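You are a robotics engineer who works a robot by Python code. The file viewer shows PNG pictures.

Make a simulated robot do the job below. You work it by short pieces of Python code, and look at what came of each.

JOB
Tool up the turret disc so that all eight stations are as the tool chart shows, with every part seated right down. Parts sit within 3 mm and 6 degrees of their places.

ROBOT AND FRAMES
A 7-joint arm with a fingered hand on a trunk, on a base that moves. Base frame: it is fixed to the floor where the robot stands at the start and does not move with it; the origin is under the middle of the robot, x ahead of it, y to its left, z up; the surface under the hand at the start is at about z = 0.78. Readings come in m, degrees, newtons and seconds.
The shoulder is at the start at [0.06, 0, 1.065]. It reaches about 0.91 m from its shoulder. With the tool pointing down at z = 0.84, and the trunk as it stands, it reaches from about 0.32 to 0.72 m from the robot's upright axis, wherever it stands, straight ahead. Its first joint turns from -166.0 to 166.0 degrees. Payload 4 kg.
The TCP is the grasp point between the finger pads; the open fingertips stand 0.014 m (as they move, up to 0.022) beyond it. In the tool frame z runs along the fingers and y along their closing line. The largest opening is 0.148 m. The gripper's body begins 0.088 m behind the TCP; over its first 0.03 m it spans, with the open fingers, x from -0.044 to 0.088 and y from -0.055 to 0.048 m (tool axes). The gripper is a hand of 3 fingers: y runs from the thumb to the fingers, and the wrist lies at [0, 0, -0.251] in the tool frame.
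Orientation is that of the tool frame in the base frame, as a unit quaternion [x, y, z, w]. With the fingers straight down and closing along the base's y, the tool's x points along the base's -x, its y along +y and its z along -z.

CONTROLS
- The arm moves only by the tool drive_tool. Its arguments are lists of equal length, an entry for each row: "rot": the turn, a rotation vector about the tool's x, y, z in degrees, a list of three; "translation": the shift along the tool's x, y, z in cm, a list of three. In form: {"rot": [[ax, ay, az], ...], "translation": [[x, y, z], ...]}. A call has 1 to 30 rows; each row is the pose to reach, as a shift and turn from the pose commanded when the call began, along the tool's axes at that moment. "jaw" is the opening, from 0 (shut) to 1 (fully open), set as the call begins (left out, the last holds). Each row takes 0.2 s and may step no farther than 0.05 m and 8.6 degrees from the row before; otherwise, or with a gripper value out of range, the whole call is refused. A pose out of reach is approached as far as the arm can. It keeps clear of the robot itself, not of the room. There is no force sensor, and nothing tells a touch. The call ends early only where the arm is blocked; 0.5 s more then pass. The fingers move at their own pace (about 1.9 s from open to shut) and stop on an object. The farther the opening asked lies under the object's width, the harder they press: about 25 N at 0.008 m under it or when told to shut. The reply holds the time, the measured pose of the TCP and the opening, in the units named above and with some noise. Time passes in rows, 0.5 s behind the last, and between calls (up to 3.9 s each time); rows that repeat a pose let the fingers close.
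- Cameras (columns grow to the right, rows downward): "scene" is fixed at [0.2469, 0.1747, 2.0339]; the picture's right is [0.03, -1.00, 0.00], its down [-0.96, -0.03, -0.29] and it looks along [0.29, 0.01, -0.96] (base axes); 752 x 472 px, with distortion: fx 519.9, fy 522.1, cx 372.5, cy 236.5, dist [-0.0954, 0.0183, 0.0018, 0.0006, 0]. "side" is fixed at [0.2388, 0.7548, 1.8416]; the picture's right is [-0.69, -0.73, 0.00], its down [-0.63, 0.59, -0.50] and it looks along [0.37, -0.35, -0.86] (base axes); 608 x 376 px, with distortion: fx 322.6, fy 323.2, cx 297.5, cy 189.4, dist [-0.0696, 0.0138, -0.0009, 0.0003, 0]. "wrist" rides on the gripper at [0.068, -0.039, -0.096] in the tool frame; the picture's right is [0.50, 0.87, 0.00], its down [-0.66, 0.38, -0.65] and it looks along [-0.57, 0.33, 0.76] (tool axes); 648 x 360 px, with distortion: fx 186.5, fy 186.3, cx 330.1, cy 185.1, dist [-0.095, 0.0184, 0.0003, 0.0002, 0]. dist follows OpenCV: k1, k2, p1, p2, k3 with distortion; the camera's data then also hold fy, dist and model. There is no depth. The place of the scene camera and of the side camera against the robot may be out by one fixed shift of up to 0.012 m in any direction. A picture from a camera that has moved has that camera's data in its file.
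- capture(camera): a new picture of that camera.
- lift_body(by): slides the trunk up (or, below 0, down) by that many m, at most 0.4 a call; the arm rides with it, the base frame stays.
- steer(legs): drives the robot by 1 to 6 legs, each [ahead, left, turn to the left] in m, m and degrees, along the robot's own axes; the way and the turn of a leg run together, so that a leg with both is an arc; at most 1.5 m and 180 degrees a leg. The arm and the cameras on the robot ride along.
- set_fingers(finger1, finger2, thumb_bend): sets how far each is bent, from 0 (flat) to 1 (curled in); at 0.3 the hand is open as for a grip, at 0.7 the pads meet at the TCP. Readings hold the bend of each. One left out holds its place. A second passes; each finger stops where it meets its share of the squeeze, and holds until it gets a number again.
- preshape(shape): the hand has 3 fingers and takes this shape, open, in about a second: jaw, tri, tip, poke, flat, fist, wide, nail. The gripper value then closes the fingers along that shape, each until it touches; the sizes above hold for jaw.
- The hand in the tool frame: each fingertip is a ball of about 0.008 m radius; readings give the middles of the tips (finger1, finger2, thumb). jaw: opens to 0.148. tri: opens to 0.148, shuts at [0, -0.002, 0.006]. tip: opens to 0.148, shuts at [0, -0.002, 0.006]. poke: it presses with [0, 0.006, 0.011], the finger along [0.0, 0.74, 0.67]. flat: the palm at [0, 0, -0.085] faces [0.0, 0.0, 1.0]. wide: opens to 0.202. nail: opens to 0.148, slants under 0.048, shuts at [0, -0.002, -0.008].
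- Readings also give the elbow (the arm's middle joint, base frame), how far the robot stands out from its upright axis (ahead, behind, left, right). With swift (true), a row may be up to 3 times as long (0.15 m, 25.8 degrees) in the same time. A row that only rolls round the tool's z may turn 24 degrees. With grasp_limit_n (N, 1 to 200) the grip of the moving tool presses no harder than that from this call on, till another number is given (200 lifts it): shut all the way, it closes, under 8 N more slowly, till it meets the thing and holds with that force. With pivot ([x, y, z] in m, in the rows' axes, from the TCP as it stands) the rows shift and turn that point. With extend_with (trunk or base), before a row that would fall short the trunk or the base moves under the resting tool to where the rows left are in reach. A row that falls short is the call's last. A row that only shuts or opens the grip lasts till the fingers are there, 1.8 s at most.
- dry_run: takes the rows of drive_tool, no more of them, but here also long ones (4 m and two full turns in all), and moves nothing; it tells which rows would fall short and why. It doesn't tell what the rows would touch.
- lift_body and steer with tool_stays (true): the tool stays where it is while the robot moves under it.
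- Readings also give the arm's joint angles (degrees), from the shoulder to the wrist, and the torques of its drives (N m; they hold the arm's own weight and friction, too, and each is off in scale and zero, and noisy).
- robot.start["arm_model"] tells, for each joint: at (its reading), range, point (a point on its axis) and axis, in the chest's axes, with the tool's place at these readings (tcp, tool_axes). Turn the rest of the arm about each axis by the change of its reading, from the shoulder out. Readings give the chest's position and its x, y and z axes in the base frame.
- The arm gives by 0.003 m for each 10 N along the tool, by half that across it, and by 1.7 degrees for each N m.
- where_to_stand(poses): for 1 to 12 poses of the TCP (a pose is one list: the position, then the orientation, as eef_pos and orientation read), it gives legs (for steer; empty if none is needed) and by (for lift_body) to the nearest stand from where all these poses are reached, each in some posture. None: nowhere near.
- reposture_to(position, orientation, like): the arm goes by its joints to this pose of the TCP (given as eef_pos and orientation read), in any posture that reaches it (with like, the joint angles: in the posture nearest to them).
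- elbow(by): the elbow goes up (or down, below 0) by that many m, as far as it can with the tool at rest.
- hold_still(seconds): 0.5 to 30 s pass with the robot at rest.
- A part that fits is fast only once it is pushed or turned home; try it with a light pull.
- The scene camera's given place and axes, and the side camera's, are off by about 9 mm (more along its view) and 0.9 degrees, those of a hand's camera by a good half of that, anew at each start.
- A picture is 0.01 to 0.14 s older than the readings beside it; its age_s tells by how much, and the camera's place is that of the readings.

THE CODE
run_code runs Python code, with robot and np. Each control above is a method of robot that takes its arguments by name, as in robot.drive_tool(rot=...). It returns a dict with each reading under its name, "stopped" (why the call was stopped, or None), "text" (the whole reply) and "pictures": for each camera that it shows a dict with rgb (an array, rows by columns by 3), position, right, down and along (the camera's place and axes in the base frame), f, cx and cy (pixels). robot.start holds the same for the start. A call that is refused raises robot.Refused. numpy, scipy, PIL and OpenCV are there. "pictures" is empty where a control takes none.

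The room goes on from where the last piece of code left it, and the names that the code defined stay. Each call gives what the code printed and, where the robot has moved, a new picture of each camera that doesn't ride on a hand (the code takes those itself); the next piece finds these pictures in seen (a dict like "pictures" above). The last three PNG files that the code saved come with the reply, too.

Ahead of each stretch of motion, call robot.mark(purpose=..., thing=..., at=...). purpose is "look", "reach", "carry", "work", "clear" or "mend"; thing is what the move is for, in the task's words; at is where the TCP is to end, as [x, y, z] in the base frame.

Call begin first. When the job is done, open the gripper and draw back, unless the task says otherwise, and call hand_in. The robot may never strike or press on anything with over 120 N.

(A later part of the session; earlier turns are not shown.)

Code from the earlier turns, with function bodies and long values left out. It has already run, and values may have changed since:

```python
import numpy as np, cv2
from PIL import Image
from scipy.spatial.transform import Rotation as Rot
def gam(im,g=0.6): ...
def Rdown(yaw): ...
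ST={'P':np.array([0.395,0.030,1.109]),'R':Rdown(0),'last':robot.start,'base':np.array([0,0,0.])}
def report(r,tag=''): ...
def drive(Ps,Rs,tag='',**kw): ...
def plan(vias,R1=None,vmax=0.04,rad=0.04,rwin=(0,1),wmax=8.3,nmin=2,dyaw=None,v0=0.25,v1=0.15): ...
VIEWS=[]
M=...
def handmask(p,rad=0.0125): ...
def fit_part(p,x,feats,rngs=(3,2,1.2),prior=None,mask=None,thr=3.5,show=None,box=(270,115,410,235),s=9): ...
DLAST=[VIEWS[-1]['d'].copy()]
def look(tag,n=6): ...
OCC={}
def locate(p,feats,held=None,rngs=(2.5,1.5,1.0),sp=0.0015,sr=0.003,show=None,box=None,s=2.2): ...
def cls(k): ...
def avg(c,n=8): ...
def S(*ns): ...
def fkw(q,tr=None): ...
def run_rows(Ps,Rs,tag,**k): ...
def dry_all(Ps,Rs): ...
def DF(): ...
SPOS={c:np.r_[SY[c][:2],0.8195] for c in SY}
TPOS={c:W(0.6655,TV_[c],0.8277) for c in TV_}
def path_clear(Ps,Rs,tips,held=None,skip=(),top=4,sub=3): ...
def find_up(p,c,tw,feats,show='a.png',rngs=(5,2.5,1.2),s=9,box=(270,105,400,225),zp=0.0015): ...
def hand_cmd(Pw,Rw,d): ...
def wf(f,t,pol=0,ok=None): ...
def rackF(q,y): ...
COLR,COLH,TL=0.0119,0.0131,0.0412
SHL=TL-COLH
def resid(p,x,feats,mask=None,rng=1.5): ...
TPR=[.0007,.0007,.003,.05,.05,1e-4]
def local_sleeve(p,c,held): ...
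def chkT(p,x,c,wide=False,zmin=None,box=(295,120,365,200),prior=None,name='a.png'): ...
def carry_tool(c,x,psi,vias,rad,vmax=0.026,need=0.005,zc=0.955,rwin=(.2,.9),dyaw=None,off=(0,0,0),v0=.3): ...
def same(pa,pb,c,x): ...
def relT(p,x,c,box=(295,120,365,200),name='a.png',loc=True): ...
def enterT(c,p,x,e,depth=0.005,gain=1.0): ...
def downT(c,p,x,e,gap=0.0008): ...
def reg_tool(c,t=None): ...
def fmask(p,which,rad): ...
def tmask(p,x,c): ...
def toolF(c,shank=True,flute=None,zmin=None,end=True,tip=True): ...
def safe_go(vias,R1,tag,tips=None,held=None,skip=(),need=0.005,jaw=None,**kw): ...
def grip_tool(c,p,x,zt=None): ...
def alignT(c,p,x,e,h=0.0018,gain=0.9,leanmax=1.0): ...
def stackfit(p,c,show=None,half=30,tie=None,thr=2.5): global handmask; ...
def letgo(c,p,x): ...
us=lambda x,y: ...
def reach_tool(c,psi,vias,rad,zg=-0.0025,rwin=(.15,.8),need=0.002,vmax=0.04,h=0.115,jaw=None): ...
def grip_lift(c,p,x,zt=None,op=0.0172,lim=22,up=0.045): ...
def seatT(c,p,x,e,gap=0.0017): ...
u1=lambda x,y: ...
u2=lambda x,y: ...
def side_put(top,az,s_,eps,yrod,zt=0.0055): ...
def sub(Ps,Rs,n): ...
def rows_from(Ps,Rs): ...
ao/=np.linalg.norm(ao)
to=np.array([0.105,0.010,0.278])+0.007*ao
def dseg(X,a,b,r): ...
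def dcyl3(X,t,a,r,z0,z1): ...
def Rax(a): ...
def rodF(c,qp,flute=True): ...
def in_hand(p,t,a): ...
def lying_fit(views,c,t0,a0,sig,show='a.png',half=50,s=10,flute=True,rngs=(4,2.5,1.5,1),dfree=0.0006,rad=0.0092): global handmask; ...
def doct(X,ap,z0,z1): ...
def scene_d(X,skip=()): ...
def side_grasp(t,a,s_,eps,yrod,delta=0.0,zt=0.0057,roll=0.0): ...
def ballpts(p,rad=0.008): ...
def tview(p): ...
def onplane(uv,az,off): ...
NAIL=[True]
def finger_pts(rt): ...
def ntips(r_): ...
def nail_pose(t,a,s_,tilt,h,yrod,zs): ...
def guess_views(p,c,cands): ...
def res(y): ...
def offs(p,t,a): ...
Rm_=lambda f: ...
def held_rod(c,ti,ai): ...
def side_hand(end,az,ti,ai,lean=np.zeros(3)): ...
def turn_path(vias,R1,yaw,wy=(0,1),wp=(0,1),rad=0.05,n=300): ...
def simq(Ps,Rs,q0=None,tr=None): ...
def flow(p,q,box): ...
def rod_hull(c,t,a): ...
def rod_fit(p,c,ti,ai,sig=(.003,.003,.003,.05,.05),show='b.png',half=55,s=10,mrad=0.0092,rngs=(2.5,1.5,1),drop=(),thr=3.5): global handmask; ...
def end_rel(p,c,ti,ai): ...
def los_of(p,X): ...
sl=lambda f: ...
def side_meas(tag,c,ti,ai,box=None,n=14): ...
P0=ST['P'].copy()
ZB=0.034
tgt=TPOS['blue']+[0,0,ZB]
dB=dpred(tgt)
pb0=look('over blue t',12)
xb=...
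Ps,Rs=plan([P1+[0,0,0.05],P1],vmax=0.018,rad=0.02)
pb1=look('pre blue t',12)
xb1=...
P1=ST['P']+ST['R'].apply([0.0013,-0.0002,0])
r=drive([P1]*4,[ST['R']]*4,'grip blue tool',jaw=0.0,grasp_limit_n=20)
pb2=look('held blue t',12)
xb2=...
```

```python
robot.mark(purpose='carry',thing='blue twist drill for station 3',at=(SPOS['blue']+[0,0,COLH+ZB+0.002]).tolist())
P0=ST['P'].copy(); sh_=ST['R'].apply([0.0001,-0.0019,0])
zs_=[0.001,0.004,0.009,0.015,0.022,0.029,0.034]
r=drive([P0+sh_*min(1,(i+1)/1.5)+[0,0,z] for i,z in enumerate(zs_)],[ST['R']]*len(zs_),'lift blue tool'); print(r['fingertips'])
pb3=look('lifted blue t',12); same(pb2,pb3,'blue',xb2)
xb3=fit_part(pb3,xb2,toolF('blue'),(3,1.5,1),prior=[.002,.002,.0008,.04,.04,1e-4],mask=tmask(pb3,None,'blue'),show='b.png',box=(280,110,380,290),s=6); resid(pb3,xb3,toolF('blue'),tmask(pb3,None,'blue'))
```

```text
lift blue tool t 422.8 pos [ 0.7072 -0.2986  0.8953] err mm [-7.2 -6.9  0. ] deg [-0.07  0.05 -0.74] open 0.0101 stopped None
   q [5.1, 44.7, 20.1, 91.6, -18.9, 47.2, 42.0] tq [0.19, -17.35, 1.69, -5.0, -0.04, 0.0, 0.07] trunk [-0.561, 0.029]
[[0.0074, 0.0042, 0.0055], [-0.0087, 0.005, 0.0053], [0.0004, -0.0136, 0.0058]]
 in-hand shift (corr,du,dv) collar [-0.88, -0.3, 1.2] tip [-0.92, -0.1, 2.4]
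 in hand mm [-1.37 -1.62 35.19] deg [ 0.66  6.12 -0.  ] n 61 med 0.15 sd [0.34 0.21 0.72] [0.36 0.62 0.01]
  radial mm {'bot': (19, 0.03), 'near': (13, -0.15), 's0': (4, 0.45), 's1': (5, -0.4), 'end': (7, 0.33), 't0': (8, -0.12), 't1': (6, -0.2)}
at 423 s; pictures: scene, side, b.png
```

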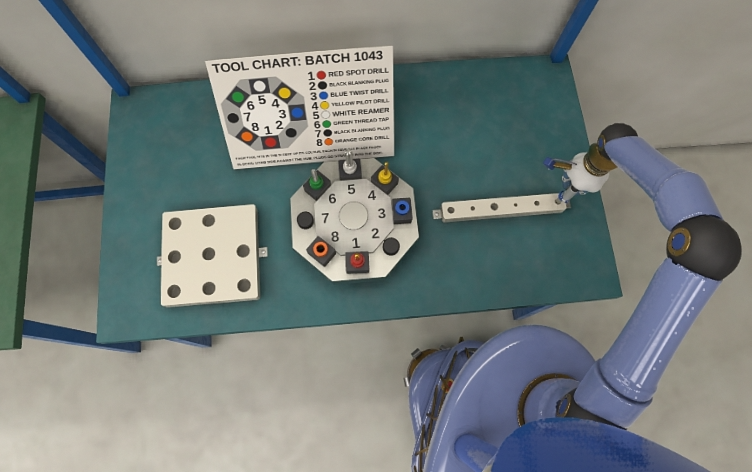

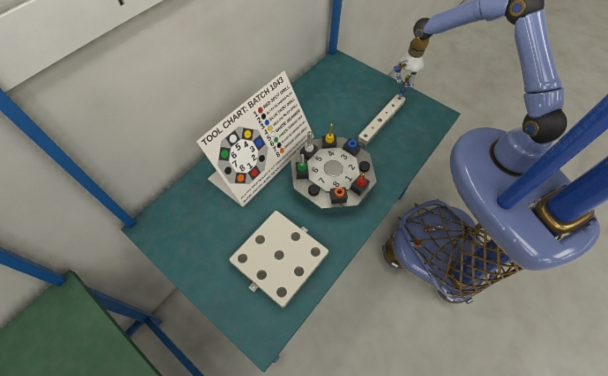

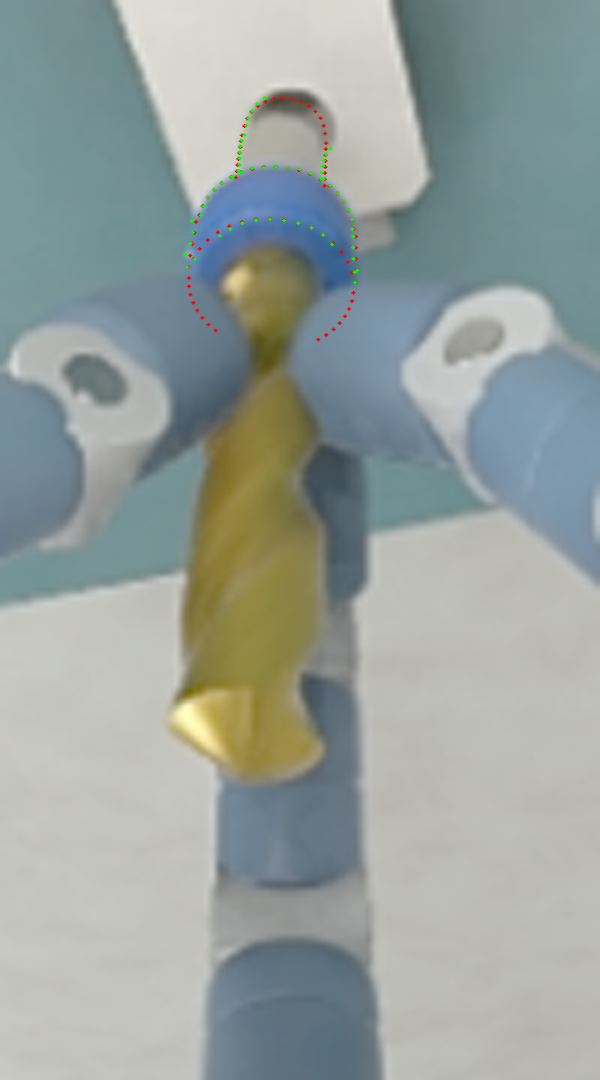

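```python
TIb=np.array([-0.0003,-0.0017,0.034]); AIb=np.array([0.0,-0.0017,-0.075]); AIb/=np.linalg.norm(AIb)
def down_hand(end,psi,ti,ai):
    R0=Rdown(M['dth']+psi); a=R0.apply(ai); v=np.cross(a,[0,0,1.]); R_=Rot.from_rotvec(v/max(np.linalg.norm(v),1e-9)*np.arcsin(np.linalg.norm(v)))*R0
    return end-R_.apply(ti-TL*ai),R_
d3=np.r_[-0.0018,-0.0055,0.0003,-0.001,0.001,-0.0145]
Pw,Rw=down_hand(SPOS['blue']+[0,0,0.009],-135,TIb,AIb); Pe,Re=hand_cmd(Pw,Rw,d3)
P0=ST['P'].copy(); hz=lambda f,z: np.r_[(P0+(Pe-P0)*f)[:2],z]
vias=[hz(.08,P0[2]+0.012),hz(.5,P0[2]+0.018),hz(.80,Pe[2]+0.012),hz(1,Pe[2]+0.012),Pe]
Ps,Rs=plan(vias,Re,vmax=0.0165,rad=[0.02,0.06,0.04,0.011],rwin=(.1,.9)); print(len(Ps),dry_all(Ps,Rs))
keep=ST['P']; d0=np.array([-0.0074,-0.0066,0]); ST['P']=keep+d0; n=len(Ps)
c_=path_clear([a+d0+(d3[:3]-d0)*i/n for i,a in enumerate(Ps)],Rs,ST['last']['fingertips'],held_rod('blue',TIb,AIb),skip=('tblue',),top=6); ST['P']=keep
assert c_>0.006
r=run_rows(Ps,Rs,'over 3t'); print(r['fingertips']); DLAST[0]=d3.copy()
pb4=look('over 3t',14); same(pb3,pb4,'blue',np.r_[TIb,0,0,0])
Image.fromarray(cv2.resize(gam(pb4['rgb'],0.7),None,fx=2.4,fy=2.4,interpolation=cv2.INTER_CUBIC)).save('a.png')
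```

```text
27 every row is in reach
  clear mm [('sblue', np.float64(9.0), 'row 26', 'part'), ('rack', np.float64(13.3), 'row 0', 'part'), ('B3', np.float64(19.7), 'row 26', 'part'), ('table', np.float64(41.1), 'row 0', 'part'), ('hub', np.float64(44.1), 'row 26', 'part'), ('tyellow', np.float64(46.2), 'row 26', 'hand')]
over 3t t 428.6 pos [0.6519 0.0992 0.9737] err mm [ 0.1 -4.1  0.3] deg [ 0.02  0.1  -0.83] open 0.0102 stopped None
   q [-37.7, 43.7, 24.3, 78.2, -17.2, 62.2, 83.5] tq [0.62, -18.4, 1.98, -5.32, 0.02, -0.17, 0.01] trunk [-0.561, 0.029]
[[0.0075, 0.0056, 0.0052], [-0.0087, 0.005, 0.0053], [0.0004, -0.0136, 0.0058]]
 in-hand shift (corr,du,dv) collar [-0.92, -0.5, -0.3] tip [-0.78, -0.6, 0.4]
at 429 s; pictures: scene, side, a.png
```

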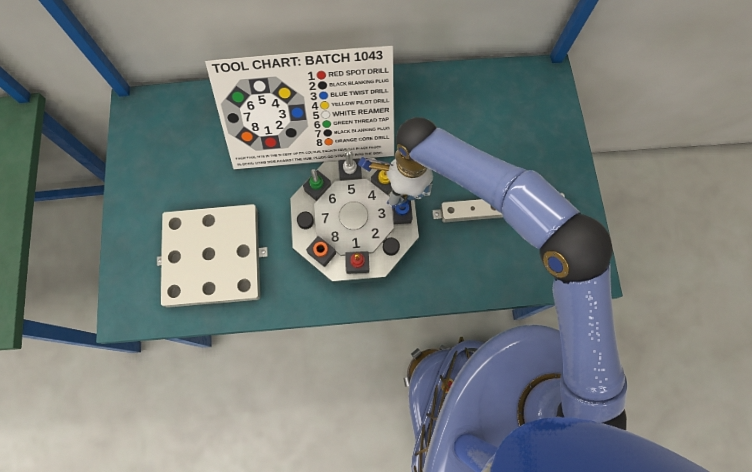

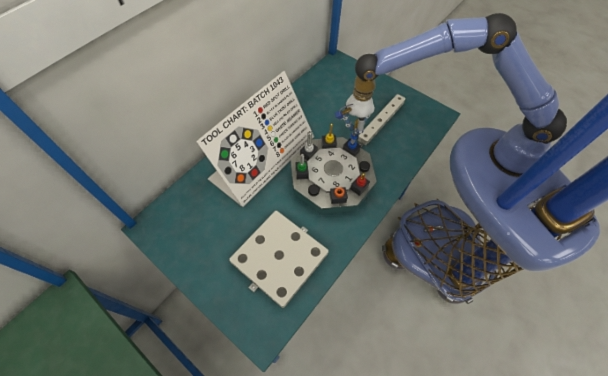

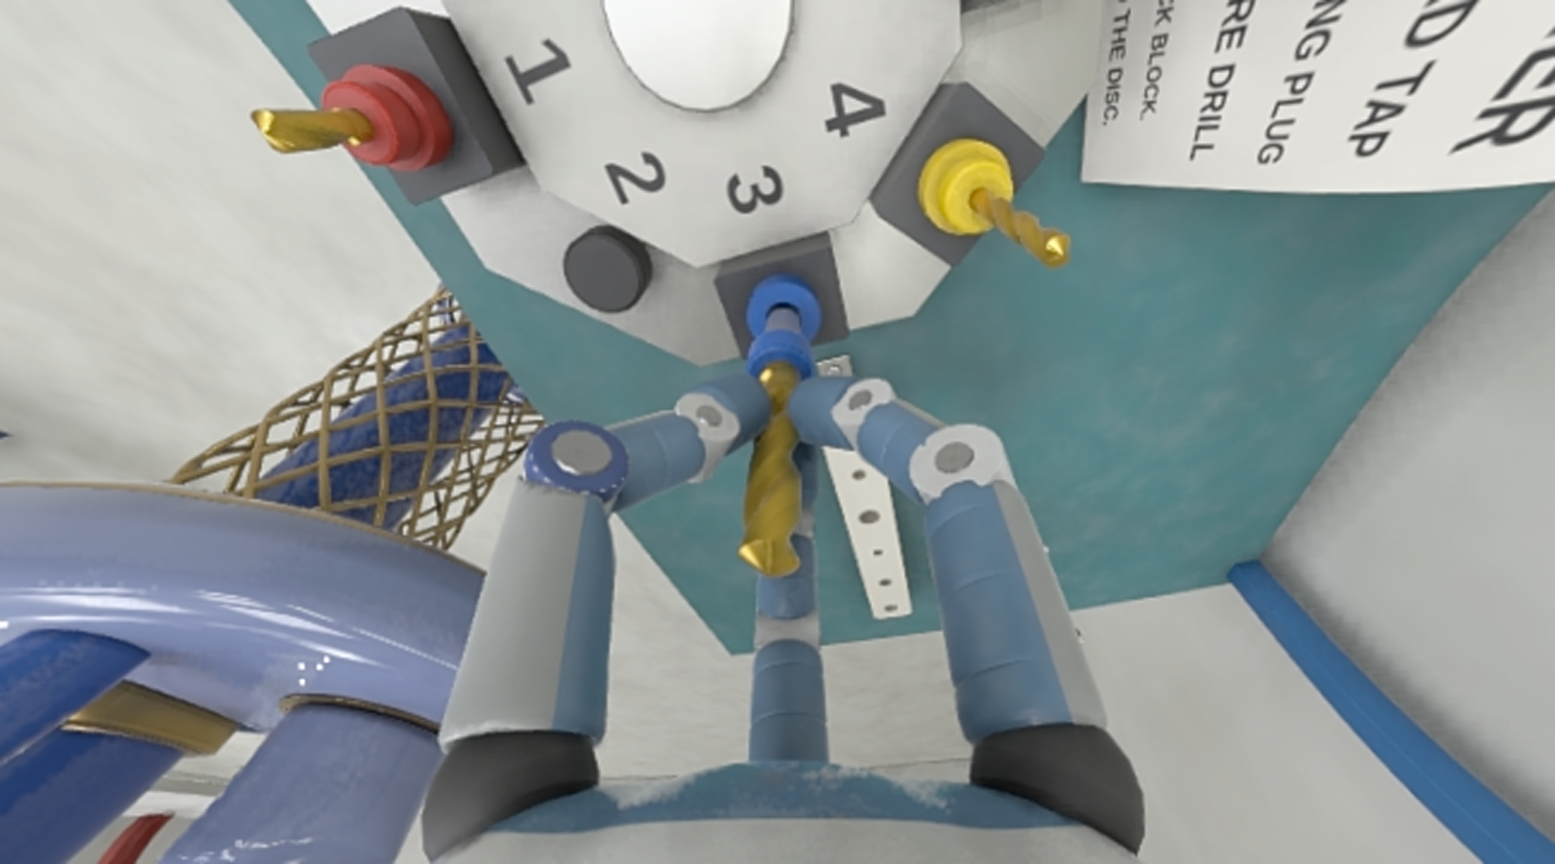

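```python
x0=np.r_[-0.0005,-0.0020,0.034,-0.023,0,0]
BP=[.001,.001,.0006,.008,.008,1e-4]
xb4,e,sh=chkT(pb4,x0,'blue',wide=True,box=(296,100,356,170),prior=BP)
print('los',los_of(pb4,SPOS['blue']))
```

```text
in hand mm [-0.1  -2.87 34.15] deg [-1.51  0.47 -0.  ] n 50 med 0.18 sd [0.28 0.17 0.56] [0.28 0.31 0.01]
  radial mm {'far': (2, -0.86), 'bot': (20, 0.09), 'near': (5, -0.87), 's0': (5, -0.08), 's1': (3, -0.43), 'end': (14, 0.06), 't0': (5, 0.05), 't1': (4, 0.29)}
 hand off mm [-1.34 -4.28  0.54] deg [-0.48 -0.16 -0.83] n 112 med 0.14 sd [0.25 0.28 0.21] [0.14 0.1  0.04]
 local sleeve shift [0.28 0.23] {'bore': (10, -0.01), 'near': (20, -0.08), 'bot': (14, 0.19)}
 end-bore [-0.03  1.48  9.1 ] toward cam 1.44 side 0.33 lean deg [-0.66  0.19]
los [-0.0857 -0.4096 -0.9082]
at 429 s; pictures: a.png
```

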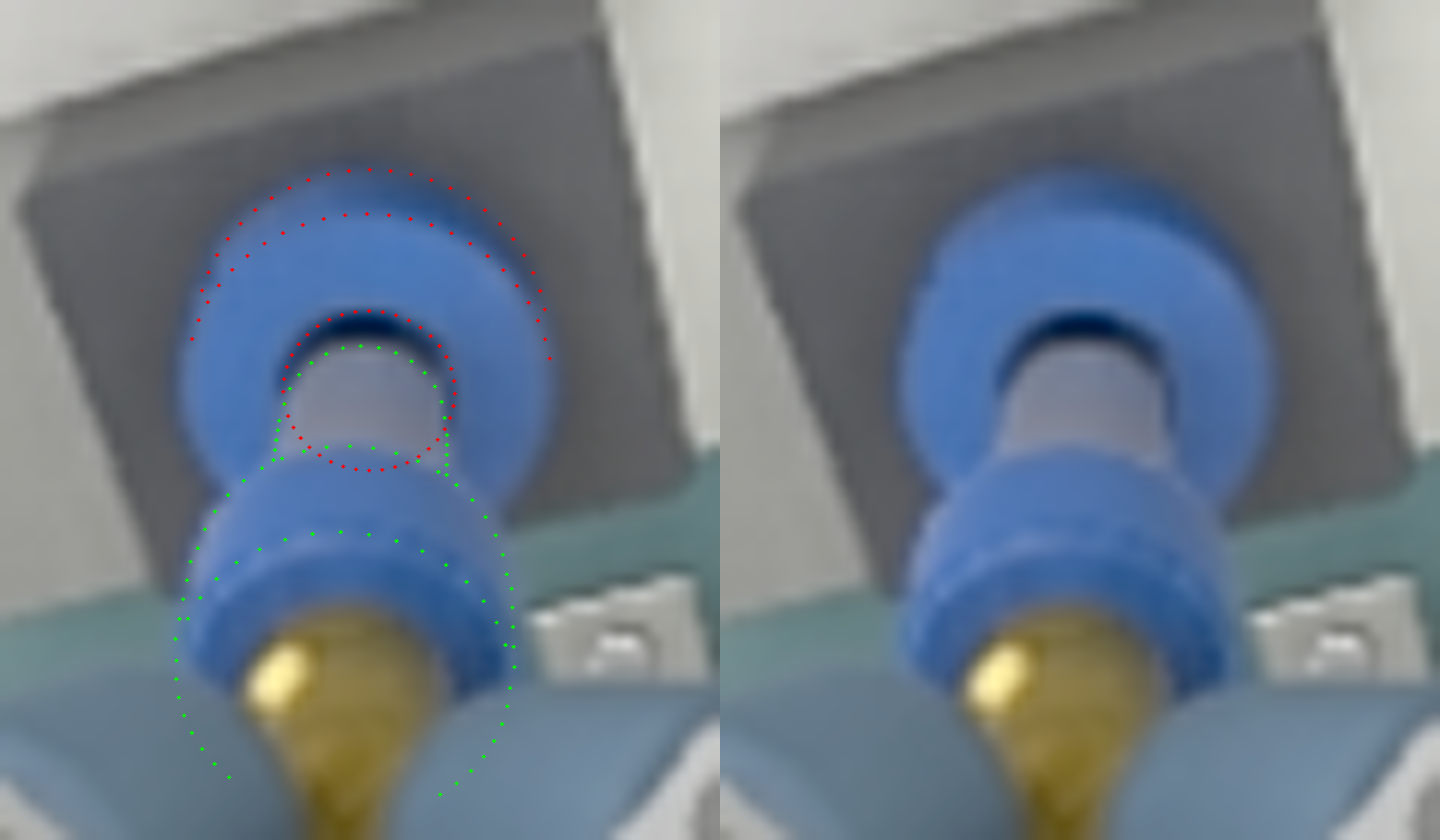

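```python
los=los_of(pb4,SPOS['blue']); P0=ST['P'].copy(); P1=P0-e-0.003*los
r=drive([P0+(P1-P0)*f for f in (.45,.85,1)],[ST['R']]*3,'align 3t')
pb5=look('align 3t',14); same(pb4,pb5,'blue',xb4)
e,sh=relT(pb5,xb4,'blue',box=(296,100,356,170)); print('across',np.round((e-(e@los)*los)*1000,2),'along',round(e@los*1000,2))
```

```text
align 3t t 429.5 pos [0.6503 0.0982 0.9664] err mm [-1.8 -4.8 -0.7] deg [ 0.02  0.1  -0.83] open 0.0102 stopped None
   q [-37.7, 43.9, 24.1, 79.1, -17.3, 61.0, 83.7] tq [0.83, -18.66, 1.82, -5.39, -0.04, -0.15, 0.06] trunk [-0.561, 0.029]
 in-hand shift (corr,du,dv) collar [-1.0, -0.0, -0.0] tip [-1.0, -0.0, -0.0]
 hand off mm [-2.97 -4.04  0.3 ] deg [-0.69 -0.16 -0.83] n 104 med 0.14 sd [0.24 0.26 0.21] [0.14 0.11 0.04]
 local sleeve shift [0.33 0.35] {'bore': (3, -0.48), 'near': (18, -0.22), 'bot': (17, 0.26)}
 end-bore [-1.4   1.07  2.47] toward cam 0.78 side 1.58 lean deg [-0.67  0.4 ]
across [-1.62  0.02  0.15] along -2.56
at 430 s; pictures: scene, side, a.png
```

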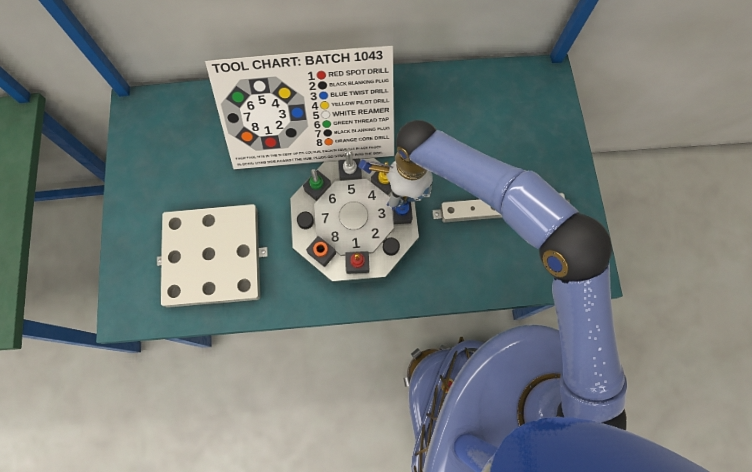

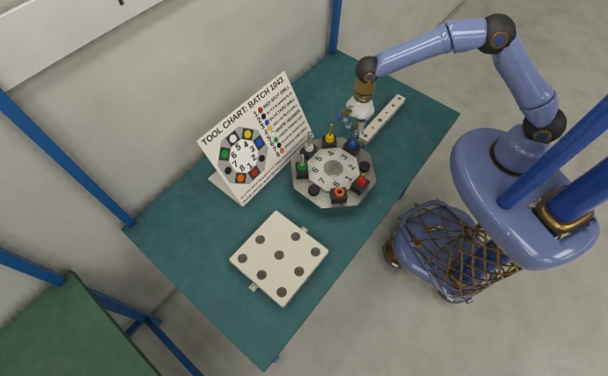

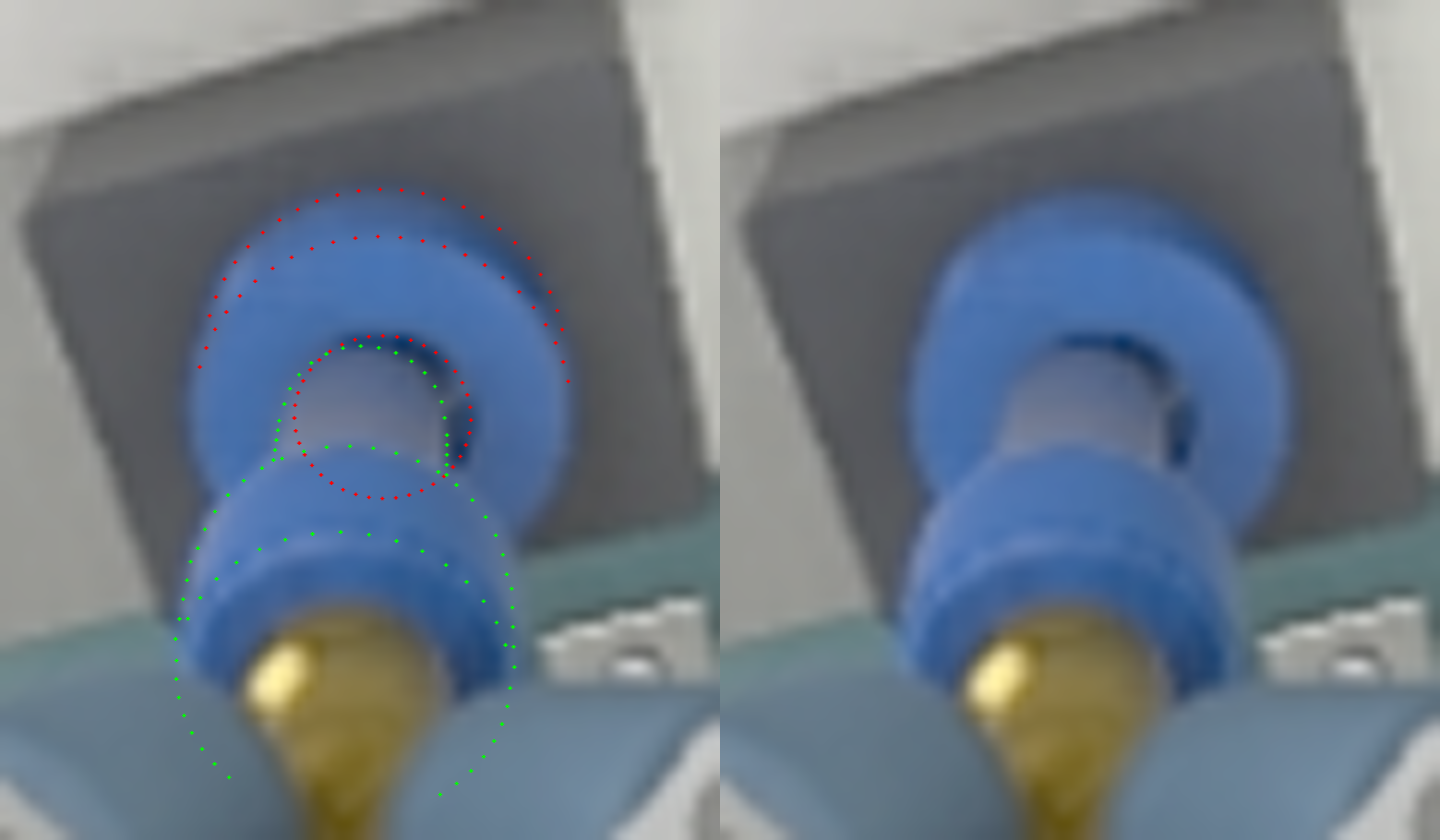

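```python
P0=ST['P'].copy(); P1=P0+(-e-0.0019*los)*[0.9,1,1]
r=drive([P0+(P1-P0)*f for f in (.7,1)],[ST['R']]*2,'align 3t b')
pb6=look('align 3t b',14); same(pb5,pb6,'blue',xb4)
e,sh=relT(pb6,xb4,'blue',box=(296,100,356,170)); print('across',np.round((e-(e@los)*los)*1000,2),'along',round(e@los*1000,2))
```

```text
align 3t b t 430.1 pos [0.6514 0.0985 0.9671] err mm [-2.1 -4.2  0.8] deg [ 0.02  0.1  -0.83] open 0.0102 stopped None
   q [-37.7, 44.3, 24.0, 78.6, -17.3, 61.2, 83.6] tq [0.31, -18.12, 1.69, -5.61, -0.05, -0.19, 0.03] trunk [-0.561, 0.029]
 in-hand shift (corr,du,dv) collar [-1.0, -0.0, -0.0] tip [-1.0, -0.0, -0.0]
 hand off mm [-2.76 -3.72  0.67] deg [-0.76 -0.14 -0.86] n 104 med 0.13 sd [0.23 0.26 0.21] [0.13 0.1  0.04]
 local sleeve shift [0.22 0.35] {'near': (20, -0.24), 'bot': (16, 0.23)}
 end-bore [0.29 1.01 2.1 ] toward cam 1.05 side -0.08 lean deg [-0.64  0.46]
across [ 0.09  0.05 -0.03] along -2.34
at 430 s; pictures: scene, side, a.png
```

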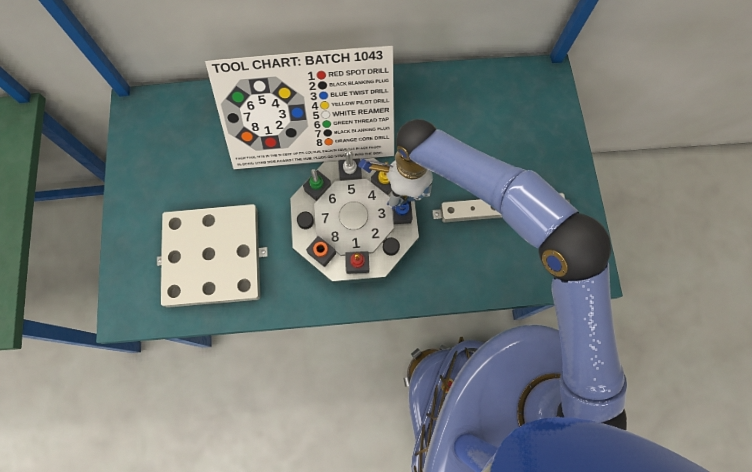

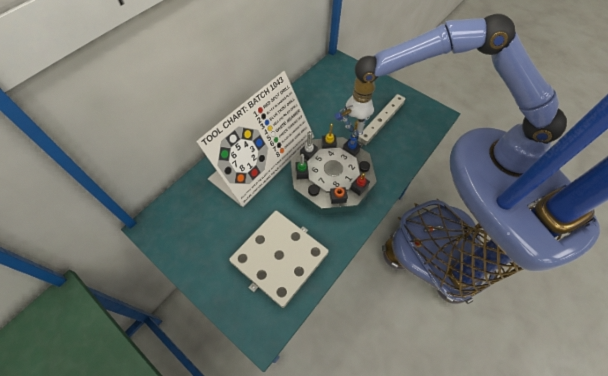

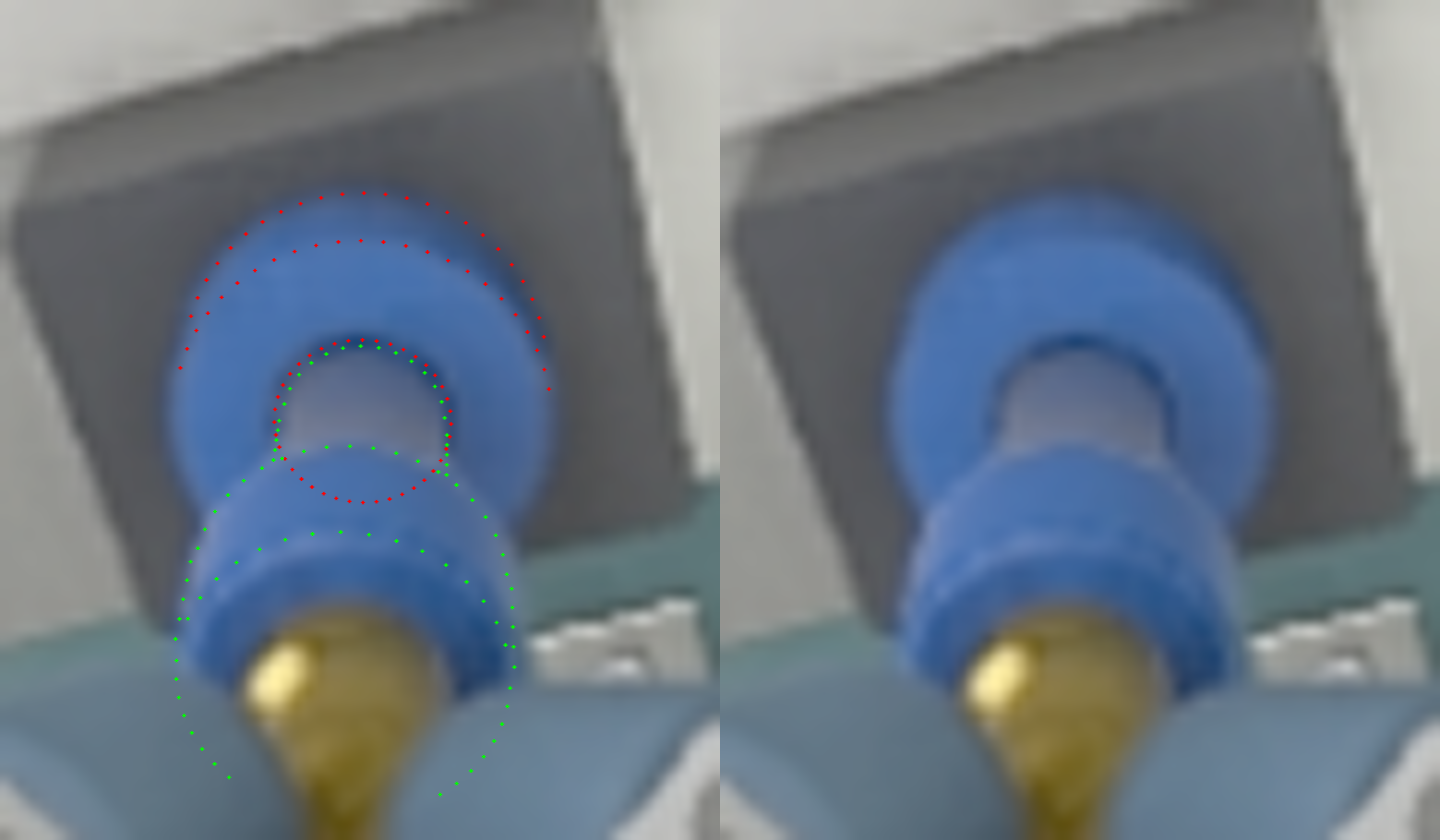

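```python
lh=los*[1,1,0]; wp=[-0.0011*los,0*los,0.001*los,0.001*lh+[0,0,-0.0024],0.0005*lh+[0,0,-0.004]]
P0=ST['P'].copy()
r=drive([P0+w-e for w in wp],[ST['R']]*len(wp),'enter 3t'); print(r['fingertips'])
pb7=look('enter 3t',14); same(pb6,pb7,'blue',xb4)
e,sh=relT(pb7,xb4,'blue',box=(296,100,356,170))
```

```text
enter 3t t 431.4 pos [0.6516 0.0965 0.9588] err mm [-1.6 -5.  -1.4] deg [ 0.02  0.1  -0.83] open 0.0101 stopped None
   q [-37.6, 44.6, 23.8, 79.2, -17.5, 60.3, 83.5] tq [0.55, -18.06, 1.66, -5.2, -0.1, -0.14, 0.07] trunk [-0.561, 0.029]
[[0.0073, 0.0037, 0.0051], [-0.0095, 0.0044, 0.0055], [0.0004, -0.0136, 0.0058]]
 in-hand shift (corr,du,dv) collar [-0.99, -0.1, -0.3] tip [-0.99, 0.2, 0.4]
 hand off mm [-2.27 -4.07  0.51] deg [-0.82 -0.11 -0.85] n 101 med 0.14 sd [0.22 0.24 0.22] [0.14 0.1  0.04]
 local sleeve shift [0.34 0.11] {'near': (17, -0.17), 'bot': (17, 0.15)}
 end-bore [ 0.28 -0.4  -4.16] toward cam -0.33 side -0.36 lean deg [-0.61  0.53]
at 431 s; pictures: scene, side, a.png
```

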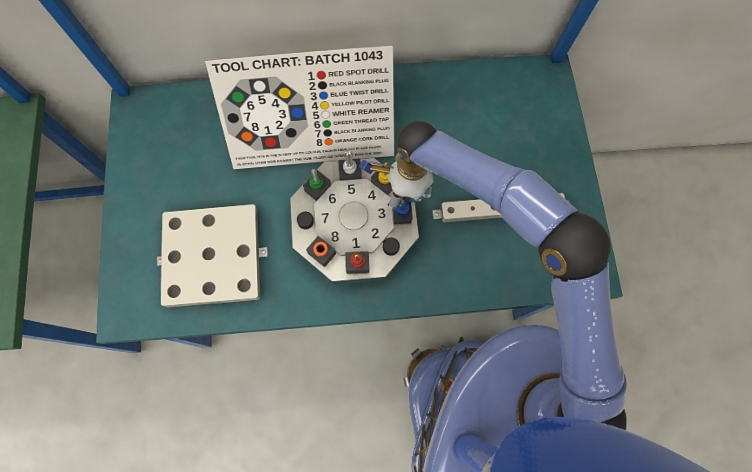

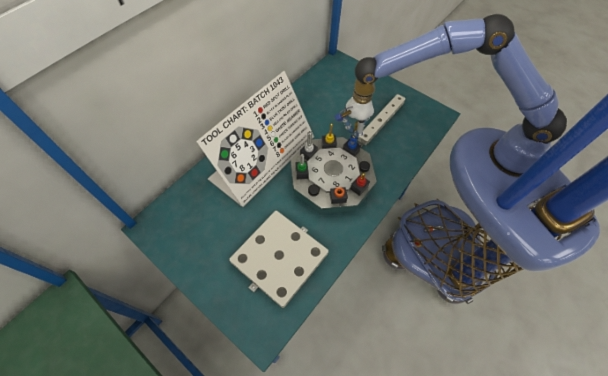

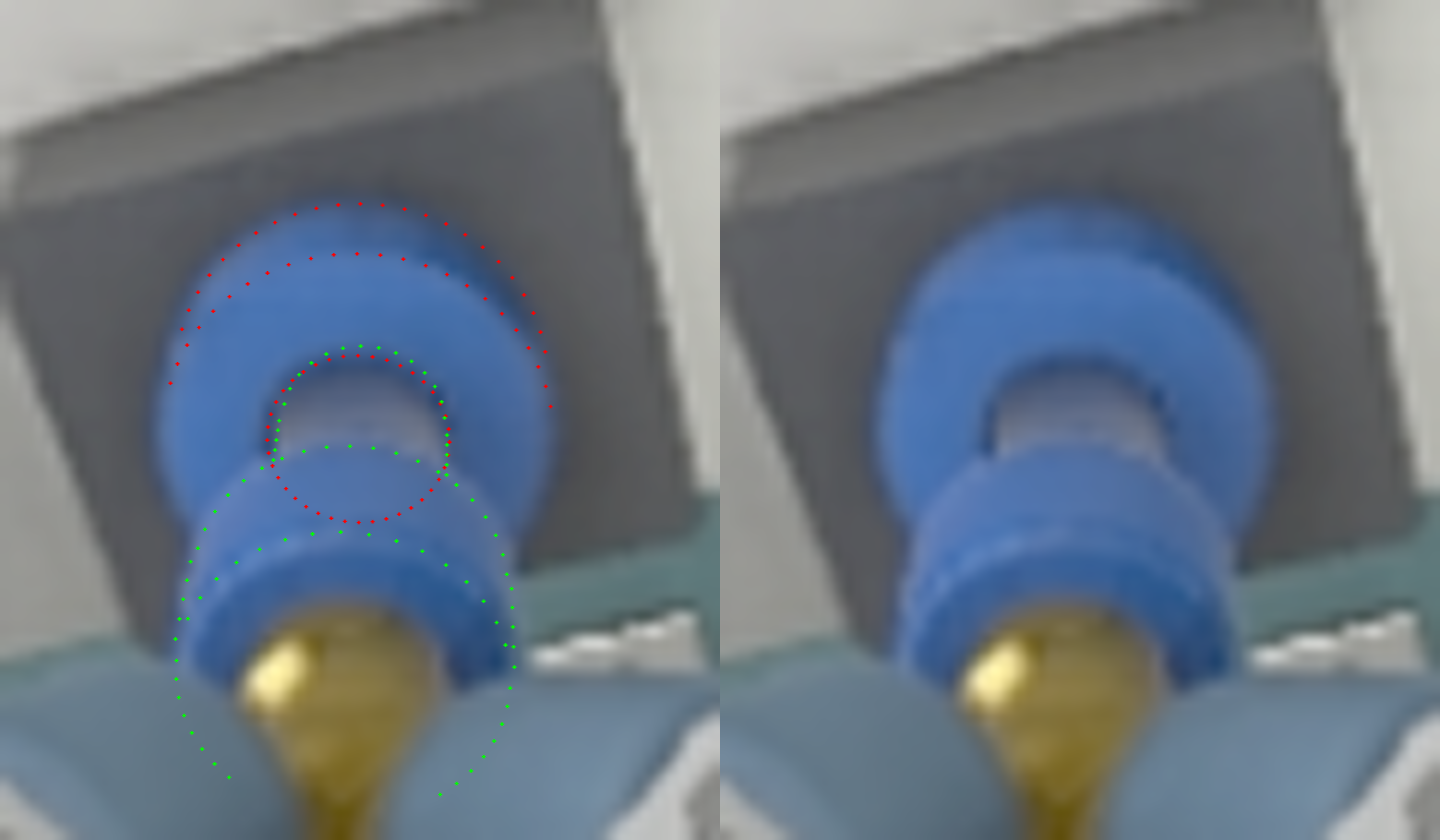

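```python
P0=ST['P'].copy(); D=e[2]+SHL-0.0005
r=drive([P0+np.array([-0.0004,0.0007,0])*min(1,2*f)-[0,0,D*f] for f in(.12,.35,.6,.82,.95,1)],[ST['R']]*6,'down 3t'); print(r['fingertips'])
pb8=look('down 3t',10); s_=same(pb7,pb8,'blue',xb4)
if abs(s_[0][2])<1.8:
    robot.mark(purpose='clear',thing='blue twist drill in station 3',at=(ST['P']+[0,0,0.075]).tolist())
    r=drive([ST['P']],[ST['R']],'open 3t',jaw=0.040/0.148); reg_tool('blue')
    pb9=look('open 3t',12); locate(pb9,DF(),sp=0.002,sr=0.004); pb9['occ']=dict(OCC)
    y=stackfit(pb9,'blue',show='b.png',tie=.0003)
Image.fromarray(cv2.resize(gam(VIEWS[-1]['rgb'],0.7),None,fx=2.4,fy=2.4,interpolation=cv2.INTER_CUBIC)).save('a.png')
```

```text
down 3t t 432.9 pos [0.652  0.0966 0.9363] err mm [-0.8 -5.6 -0.5] deg [ 0.02  0.1  -0.83] open 0.0102 stopped None
   q [-38.1, 46.4, 23.0, 80.3, -18.0, 57.4, 83.9] tq [0.39, -17.98, 1.74, -4.87, 0.0, 0.0, 0.05] trunk [-0.561, 0.029]
[[0.0073, 0.0037, 0.0051], [-0.0095, 0.0044, 0.0055], [0.0004, -0.0136, 0.0058]]
 in-hand shift (corr,du,dv) collar [-0.99, -0.1, 0.1] tip [-0.98, -0.7, -0.2]
open 3t t 434.3 pos [0.652  0.0968 0.936 ] err mm [-0.8 -5.4 -0.8] deg [ 0.02  0.1  -0.83] open 0.0416 stopped None
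   q [-38.1, 46.4, 23.0, 80.2, -18.0, 57.4, 83.9] tq [0.35, -18.15, 1.63, -4.94, -0.07, -0.1, 0.03] trunk [-0.561, 0.029]
 hand off mm [-2.11 -4.48  0.58] deg [-0.89 -0.04 -0.9 ] n 80 med 0.15 sd [0.18 0.19 0.21] [0.14 0.1  0.05]
 y [ 0.19  0.47  1.14 -0.27  0.3   0.16] 
 sd [0.1  0.28 0.64 0.14 0.27 0.62] med 0.22
  {(0, 'sn'): (17, -0.34), (0, 'sb'): (19, 0.17), (0, 'sf'): (19, 0.1), (0, 'ss0'): (5, 0.14), (0, 'ss1'): (5, 0.17), (0, 'tn'): (7, -0.36), (0, 'tf'): (14, -0.35), (0, 'tb'): (13, -0.01), (0, 'ts0'): (5, 0.2), (0, 'ts1'): (2, -0.79)}
at 434 s; pictures: scene, side, b.png, a.png
```

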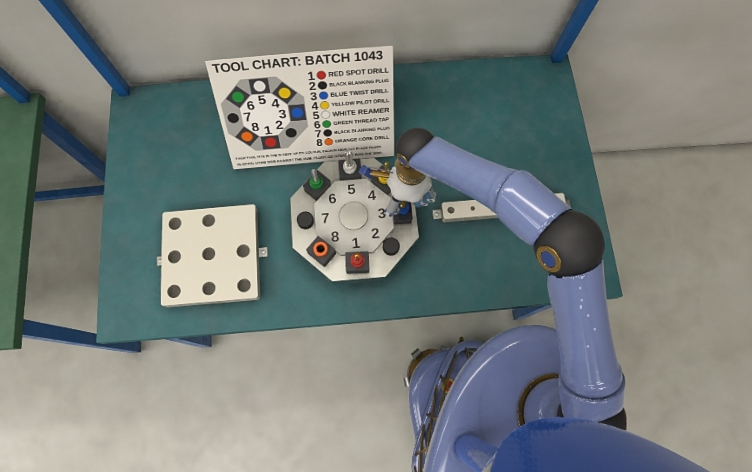

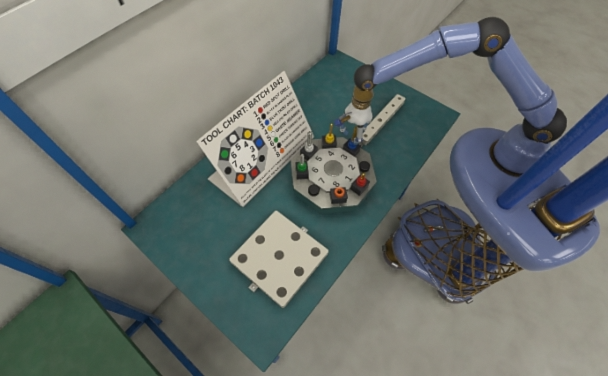

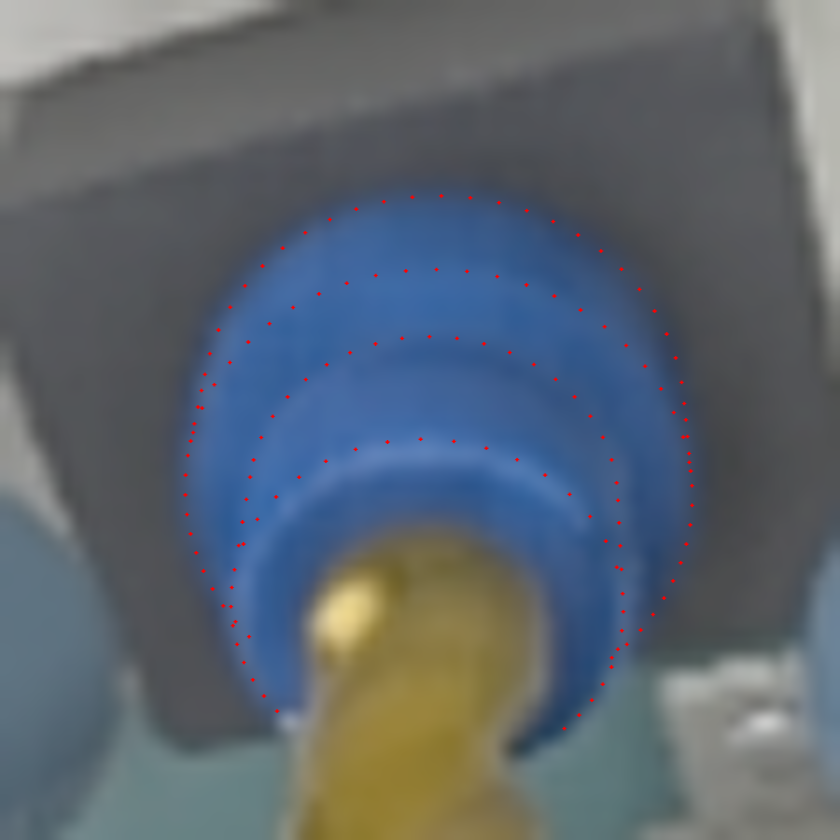

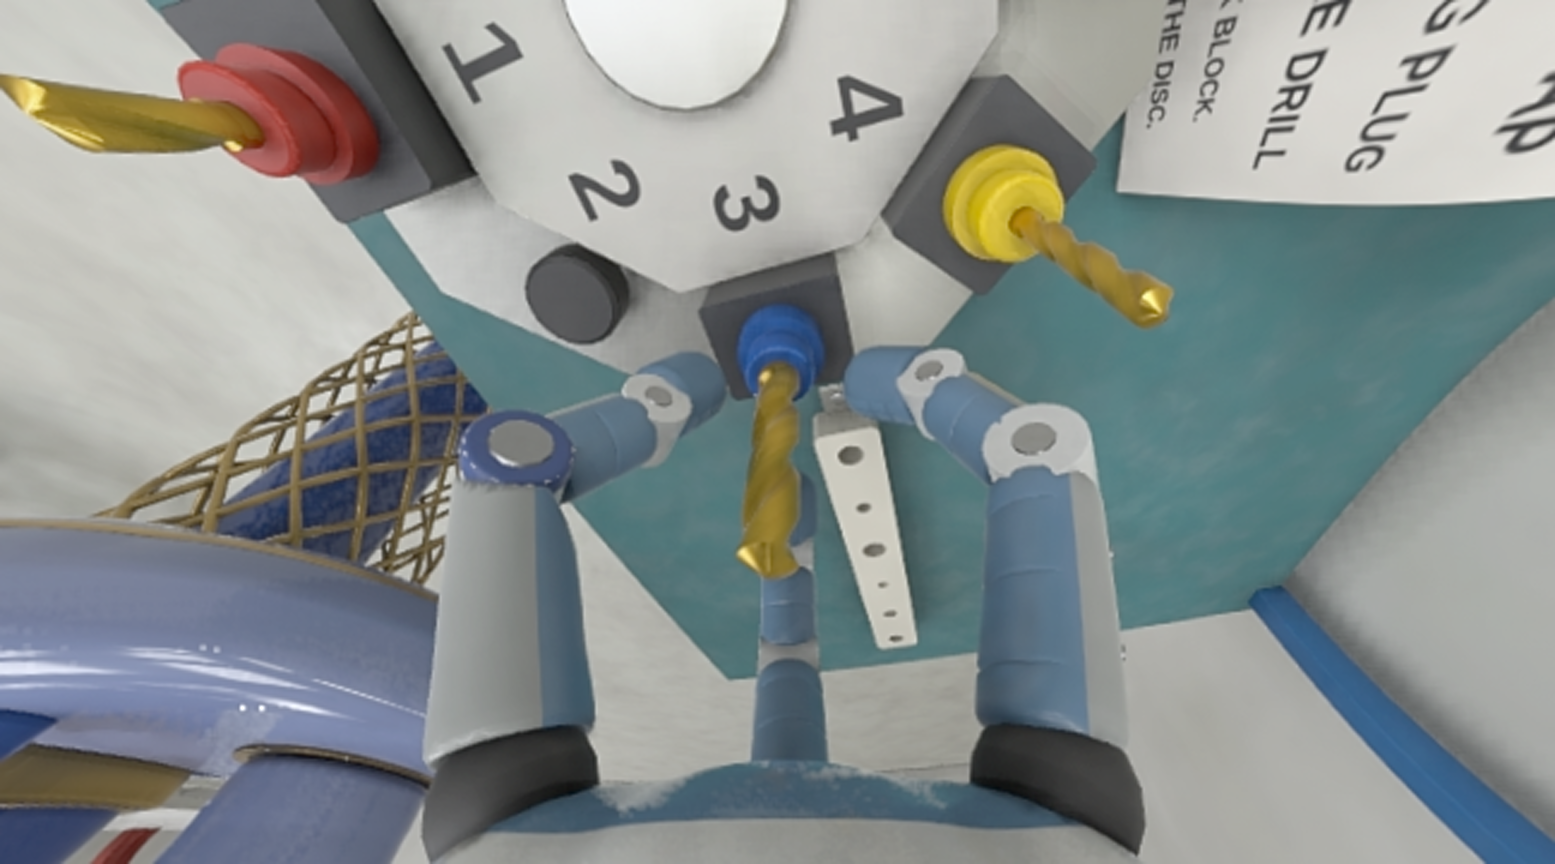

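```python
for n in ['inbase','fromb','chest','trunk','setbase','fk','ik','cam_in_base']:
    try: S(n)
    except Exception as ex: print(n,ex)
print(to,ao,ST['base'])
sd=avg('side',24); Image.fromarray(cv2.resize(gam(sd['rgb'],0.7)[185:310,370:560],None,fx=8,fy=8,interpolation=cv2.INTER_CUBIC)).save('a.png')
print(robot.start['arm_model'])
print(ST['last']['text'])
P_,R_=fkw([85,113,3,123,1,-50,108],-0.16); print(P_,R_.as_matrix().round(2))
```

```text
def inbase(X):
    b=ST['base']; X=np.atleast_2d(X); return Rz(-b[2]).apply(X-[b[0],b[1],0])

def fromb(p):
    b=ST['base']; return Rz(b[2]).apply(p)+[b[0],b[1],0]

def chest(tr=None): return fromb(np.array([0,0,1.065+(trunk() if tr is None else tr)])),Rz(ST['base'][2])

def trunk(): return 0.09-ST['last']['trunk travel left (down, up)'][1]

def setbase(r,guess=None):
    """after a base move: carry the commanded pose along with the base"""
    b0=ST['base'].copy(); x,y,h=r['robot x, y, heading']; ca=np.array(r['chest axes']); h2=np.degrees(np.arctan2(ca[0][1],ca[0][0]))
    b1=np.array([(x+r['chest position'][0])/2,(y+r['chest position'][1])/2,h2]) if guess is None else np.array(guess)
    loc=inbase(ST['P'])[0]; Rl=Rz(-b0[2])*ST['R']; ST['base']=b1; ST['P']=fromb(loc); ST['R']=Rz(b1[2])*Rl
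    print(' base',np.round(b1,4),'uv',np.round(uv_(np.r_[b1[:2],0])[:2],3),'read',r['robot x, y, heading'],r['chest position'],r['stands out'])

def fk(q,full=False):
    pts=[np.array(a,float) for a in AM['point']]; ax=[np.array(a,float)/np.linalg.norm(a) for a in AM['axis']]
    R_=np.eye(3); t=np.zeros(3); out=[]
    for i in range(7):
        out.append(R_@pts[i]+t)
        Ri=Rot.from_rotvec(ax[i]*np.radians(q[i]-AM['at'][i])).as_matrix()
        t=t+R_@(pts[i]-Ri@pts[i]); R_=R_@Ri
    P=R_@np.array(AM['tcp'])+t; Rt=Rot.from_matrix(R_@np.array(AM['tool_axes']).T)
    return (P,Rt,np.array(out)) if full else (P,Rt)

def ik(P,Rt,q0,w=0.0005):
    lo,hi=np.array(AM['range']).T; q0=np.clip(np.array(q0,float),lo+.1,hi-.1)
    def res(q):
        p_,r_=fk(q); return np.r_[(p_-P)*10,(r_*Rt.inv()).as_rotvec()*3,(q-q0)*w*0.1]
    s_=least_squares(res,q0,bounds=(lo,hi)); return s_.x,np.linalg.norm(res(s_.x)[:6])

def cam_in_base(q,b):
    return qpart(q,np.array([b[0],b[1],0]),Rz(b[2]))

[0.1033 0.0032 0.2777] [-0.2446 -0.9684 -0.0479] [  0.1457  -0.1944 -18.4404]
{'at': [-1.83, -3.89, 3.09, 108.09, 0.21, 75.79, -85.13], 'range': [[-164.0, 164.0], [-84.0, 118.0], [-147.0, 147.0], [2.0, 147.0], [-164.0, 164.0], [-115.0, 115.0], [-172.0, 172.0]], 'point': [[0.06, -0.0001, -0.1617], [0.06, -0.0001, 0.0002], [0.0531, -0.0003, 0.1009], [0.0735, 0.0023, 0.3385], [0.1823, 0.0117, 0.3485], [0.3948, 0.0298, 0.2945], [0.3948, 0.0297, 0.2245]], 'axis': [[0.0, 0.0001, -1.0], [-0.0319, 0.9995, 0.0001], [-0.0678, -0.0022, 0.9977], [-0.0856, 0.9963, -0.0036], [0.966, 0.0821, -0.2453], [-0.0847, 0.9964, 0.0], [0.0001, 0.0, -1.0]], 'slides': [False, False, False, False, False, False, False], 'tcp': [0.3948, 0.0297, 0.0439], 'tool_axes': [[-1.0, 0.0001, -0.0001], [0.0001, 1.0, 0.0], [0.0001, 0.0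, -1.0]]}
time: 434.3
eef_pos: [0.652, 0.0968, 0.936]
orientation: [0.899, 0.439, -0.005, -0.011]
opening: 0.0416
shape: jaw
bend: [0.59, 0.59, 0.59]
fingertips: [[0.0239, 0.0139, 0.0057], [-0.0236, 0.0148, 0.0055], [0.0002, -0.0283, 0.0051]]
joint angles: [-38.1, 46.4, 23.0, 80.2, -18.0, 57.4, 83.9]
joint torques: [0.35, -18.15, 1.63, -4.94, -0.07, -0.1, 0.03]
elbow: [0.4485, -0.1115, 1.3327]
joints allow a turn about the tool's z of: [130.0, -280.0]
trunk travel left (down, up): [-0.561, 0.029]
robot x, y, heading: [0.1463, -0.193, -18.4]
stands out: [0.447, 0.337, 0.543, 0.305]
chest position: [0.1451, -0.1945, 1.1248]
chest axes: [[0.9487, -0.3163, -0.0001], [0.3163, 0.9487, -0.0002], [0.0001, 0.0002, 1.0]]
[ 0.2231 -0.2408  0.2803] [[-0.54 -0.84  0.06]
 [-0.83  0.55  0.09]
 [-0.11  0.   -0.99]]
at 434 s; pictures: a.png
```

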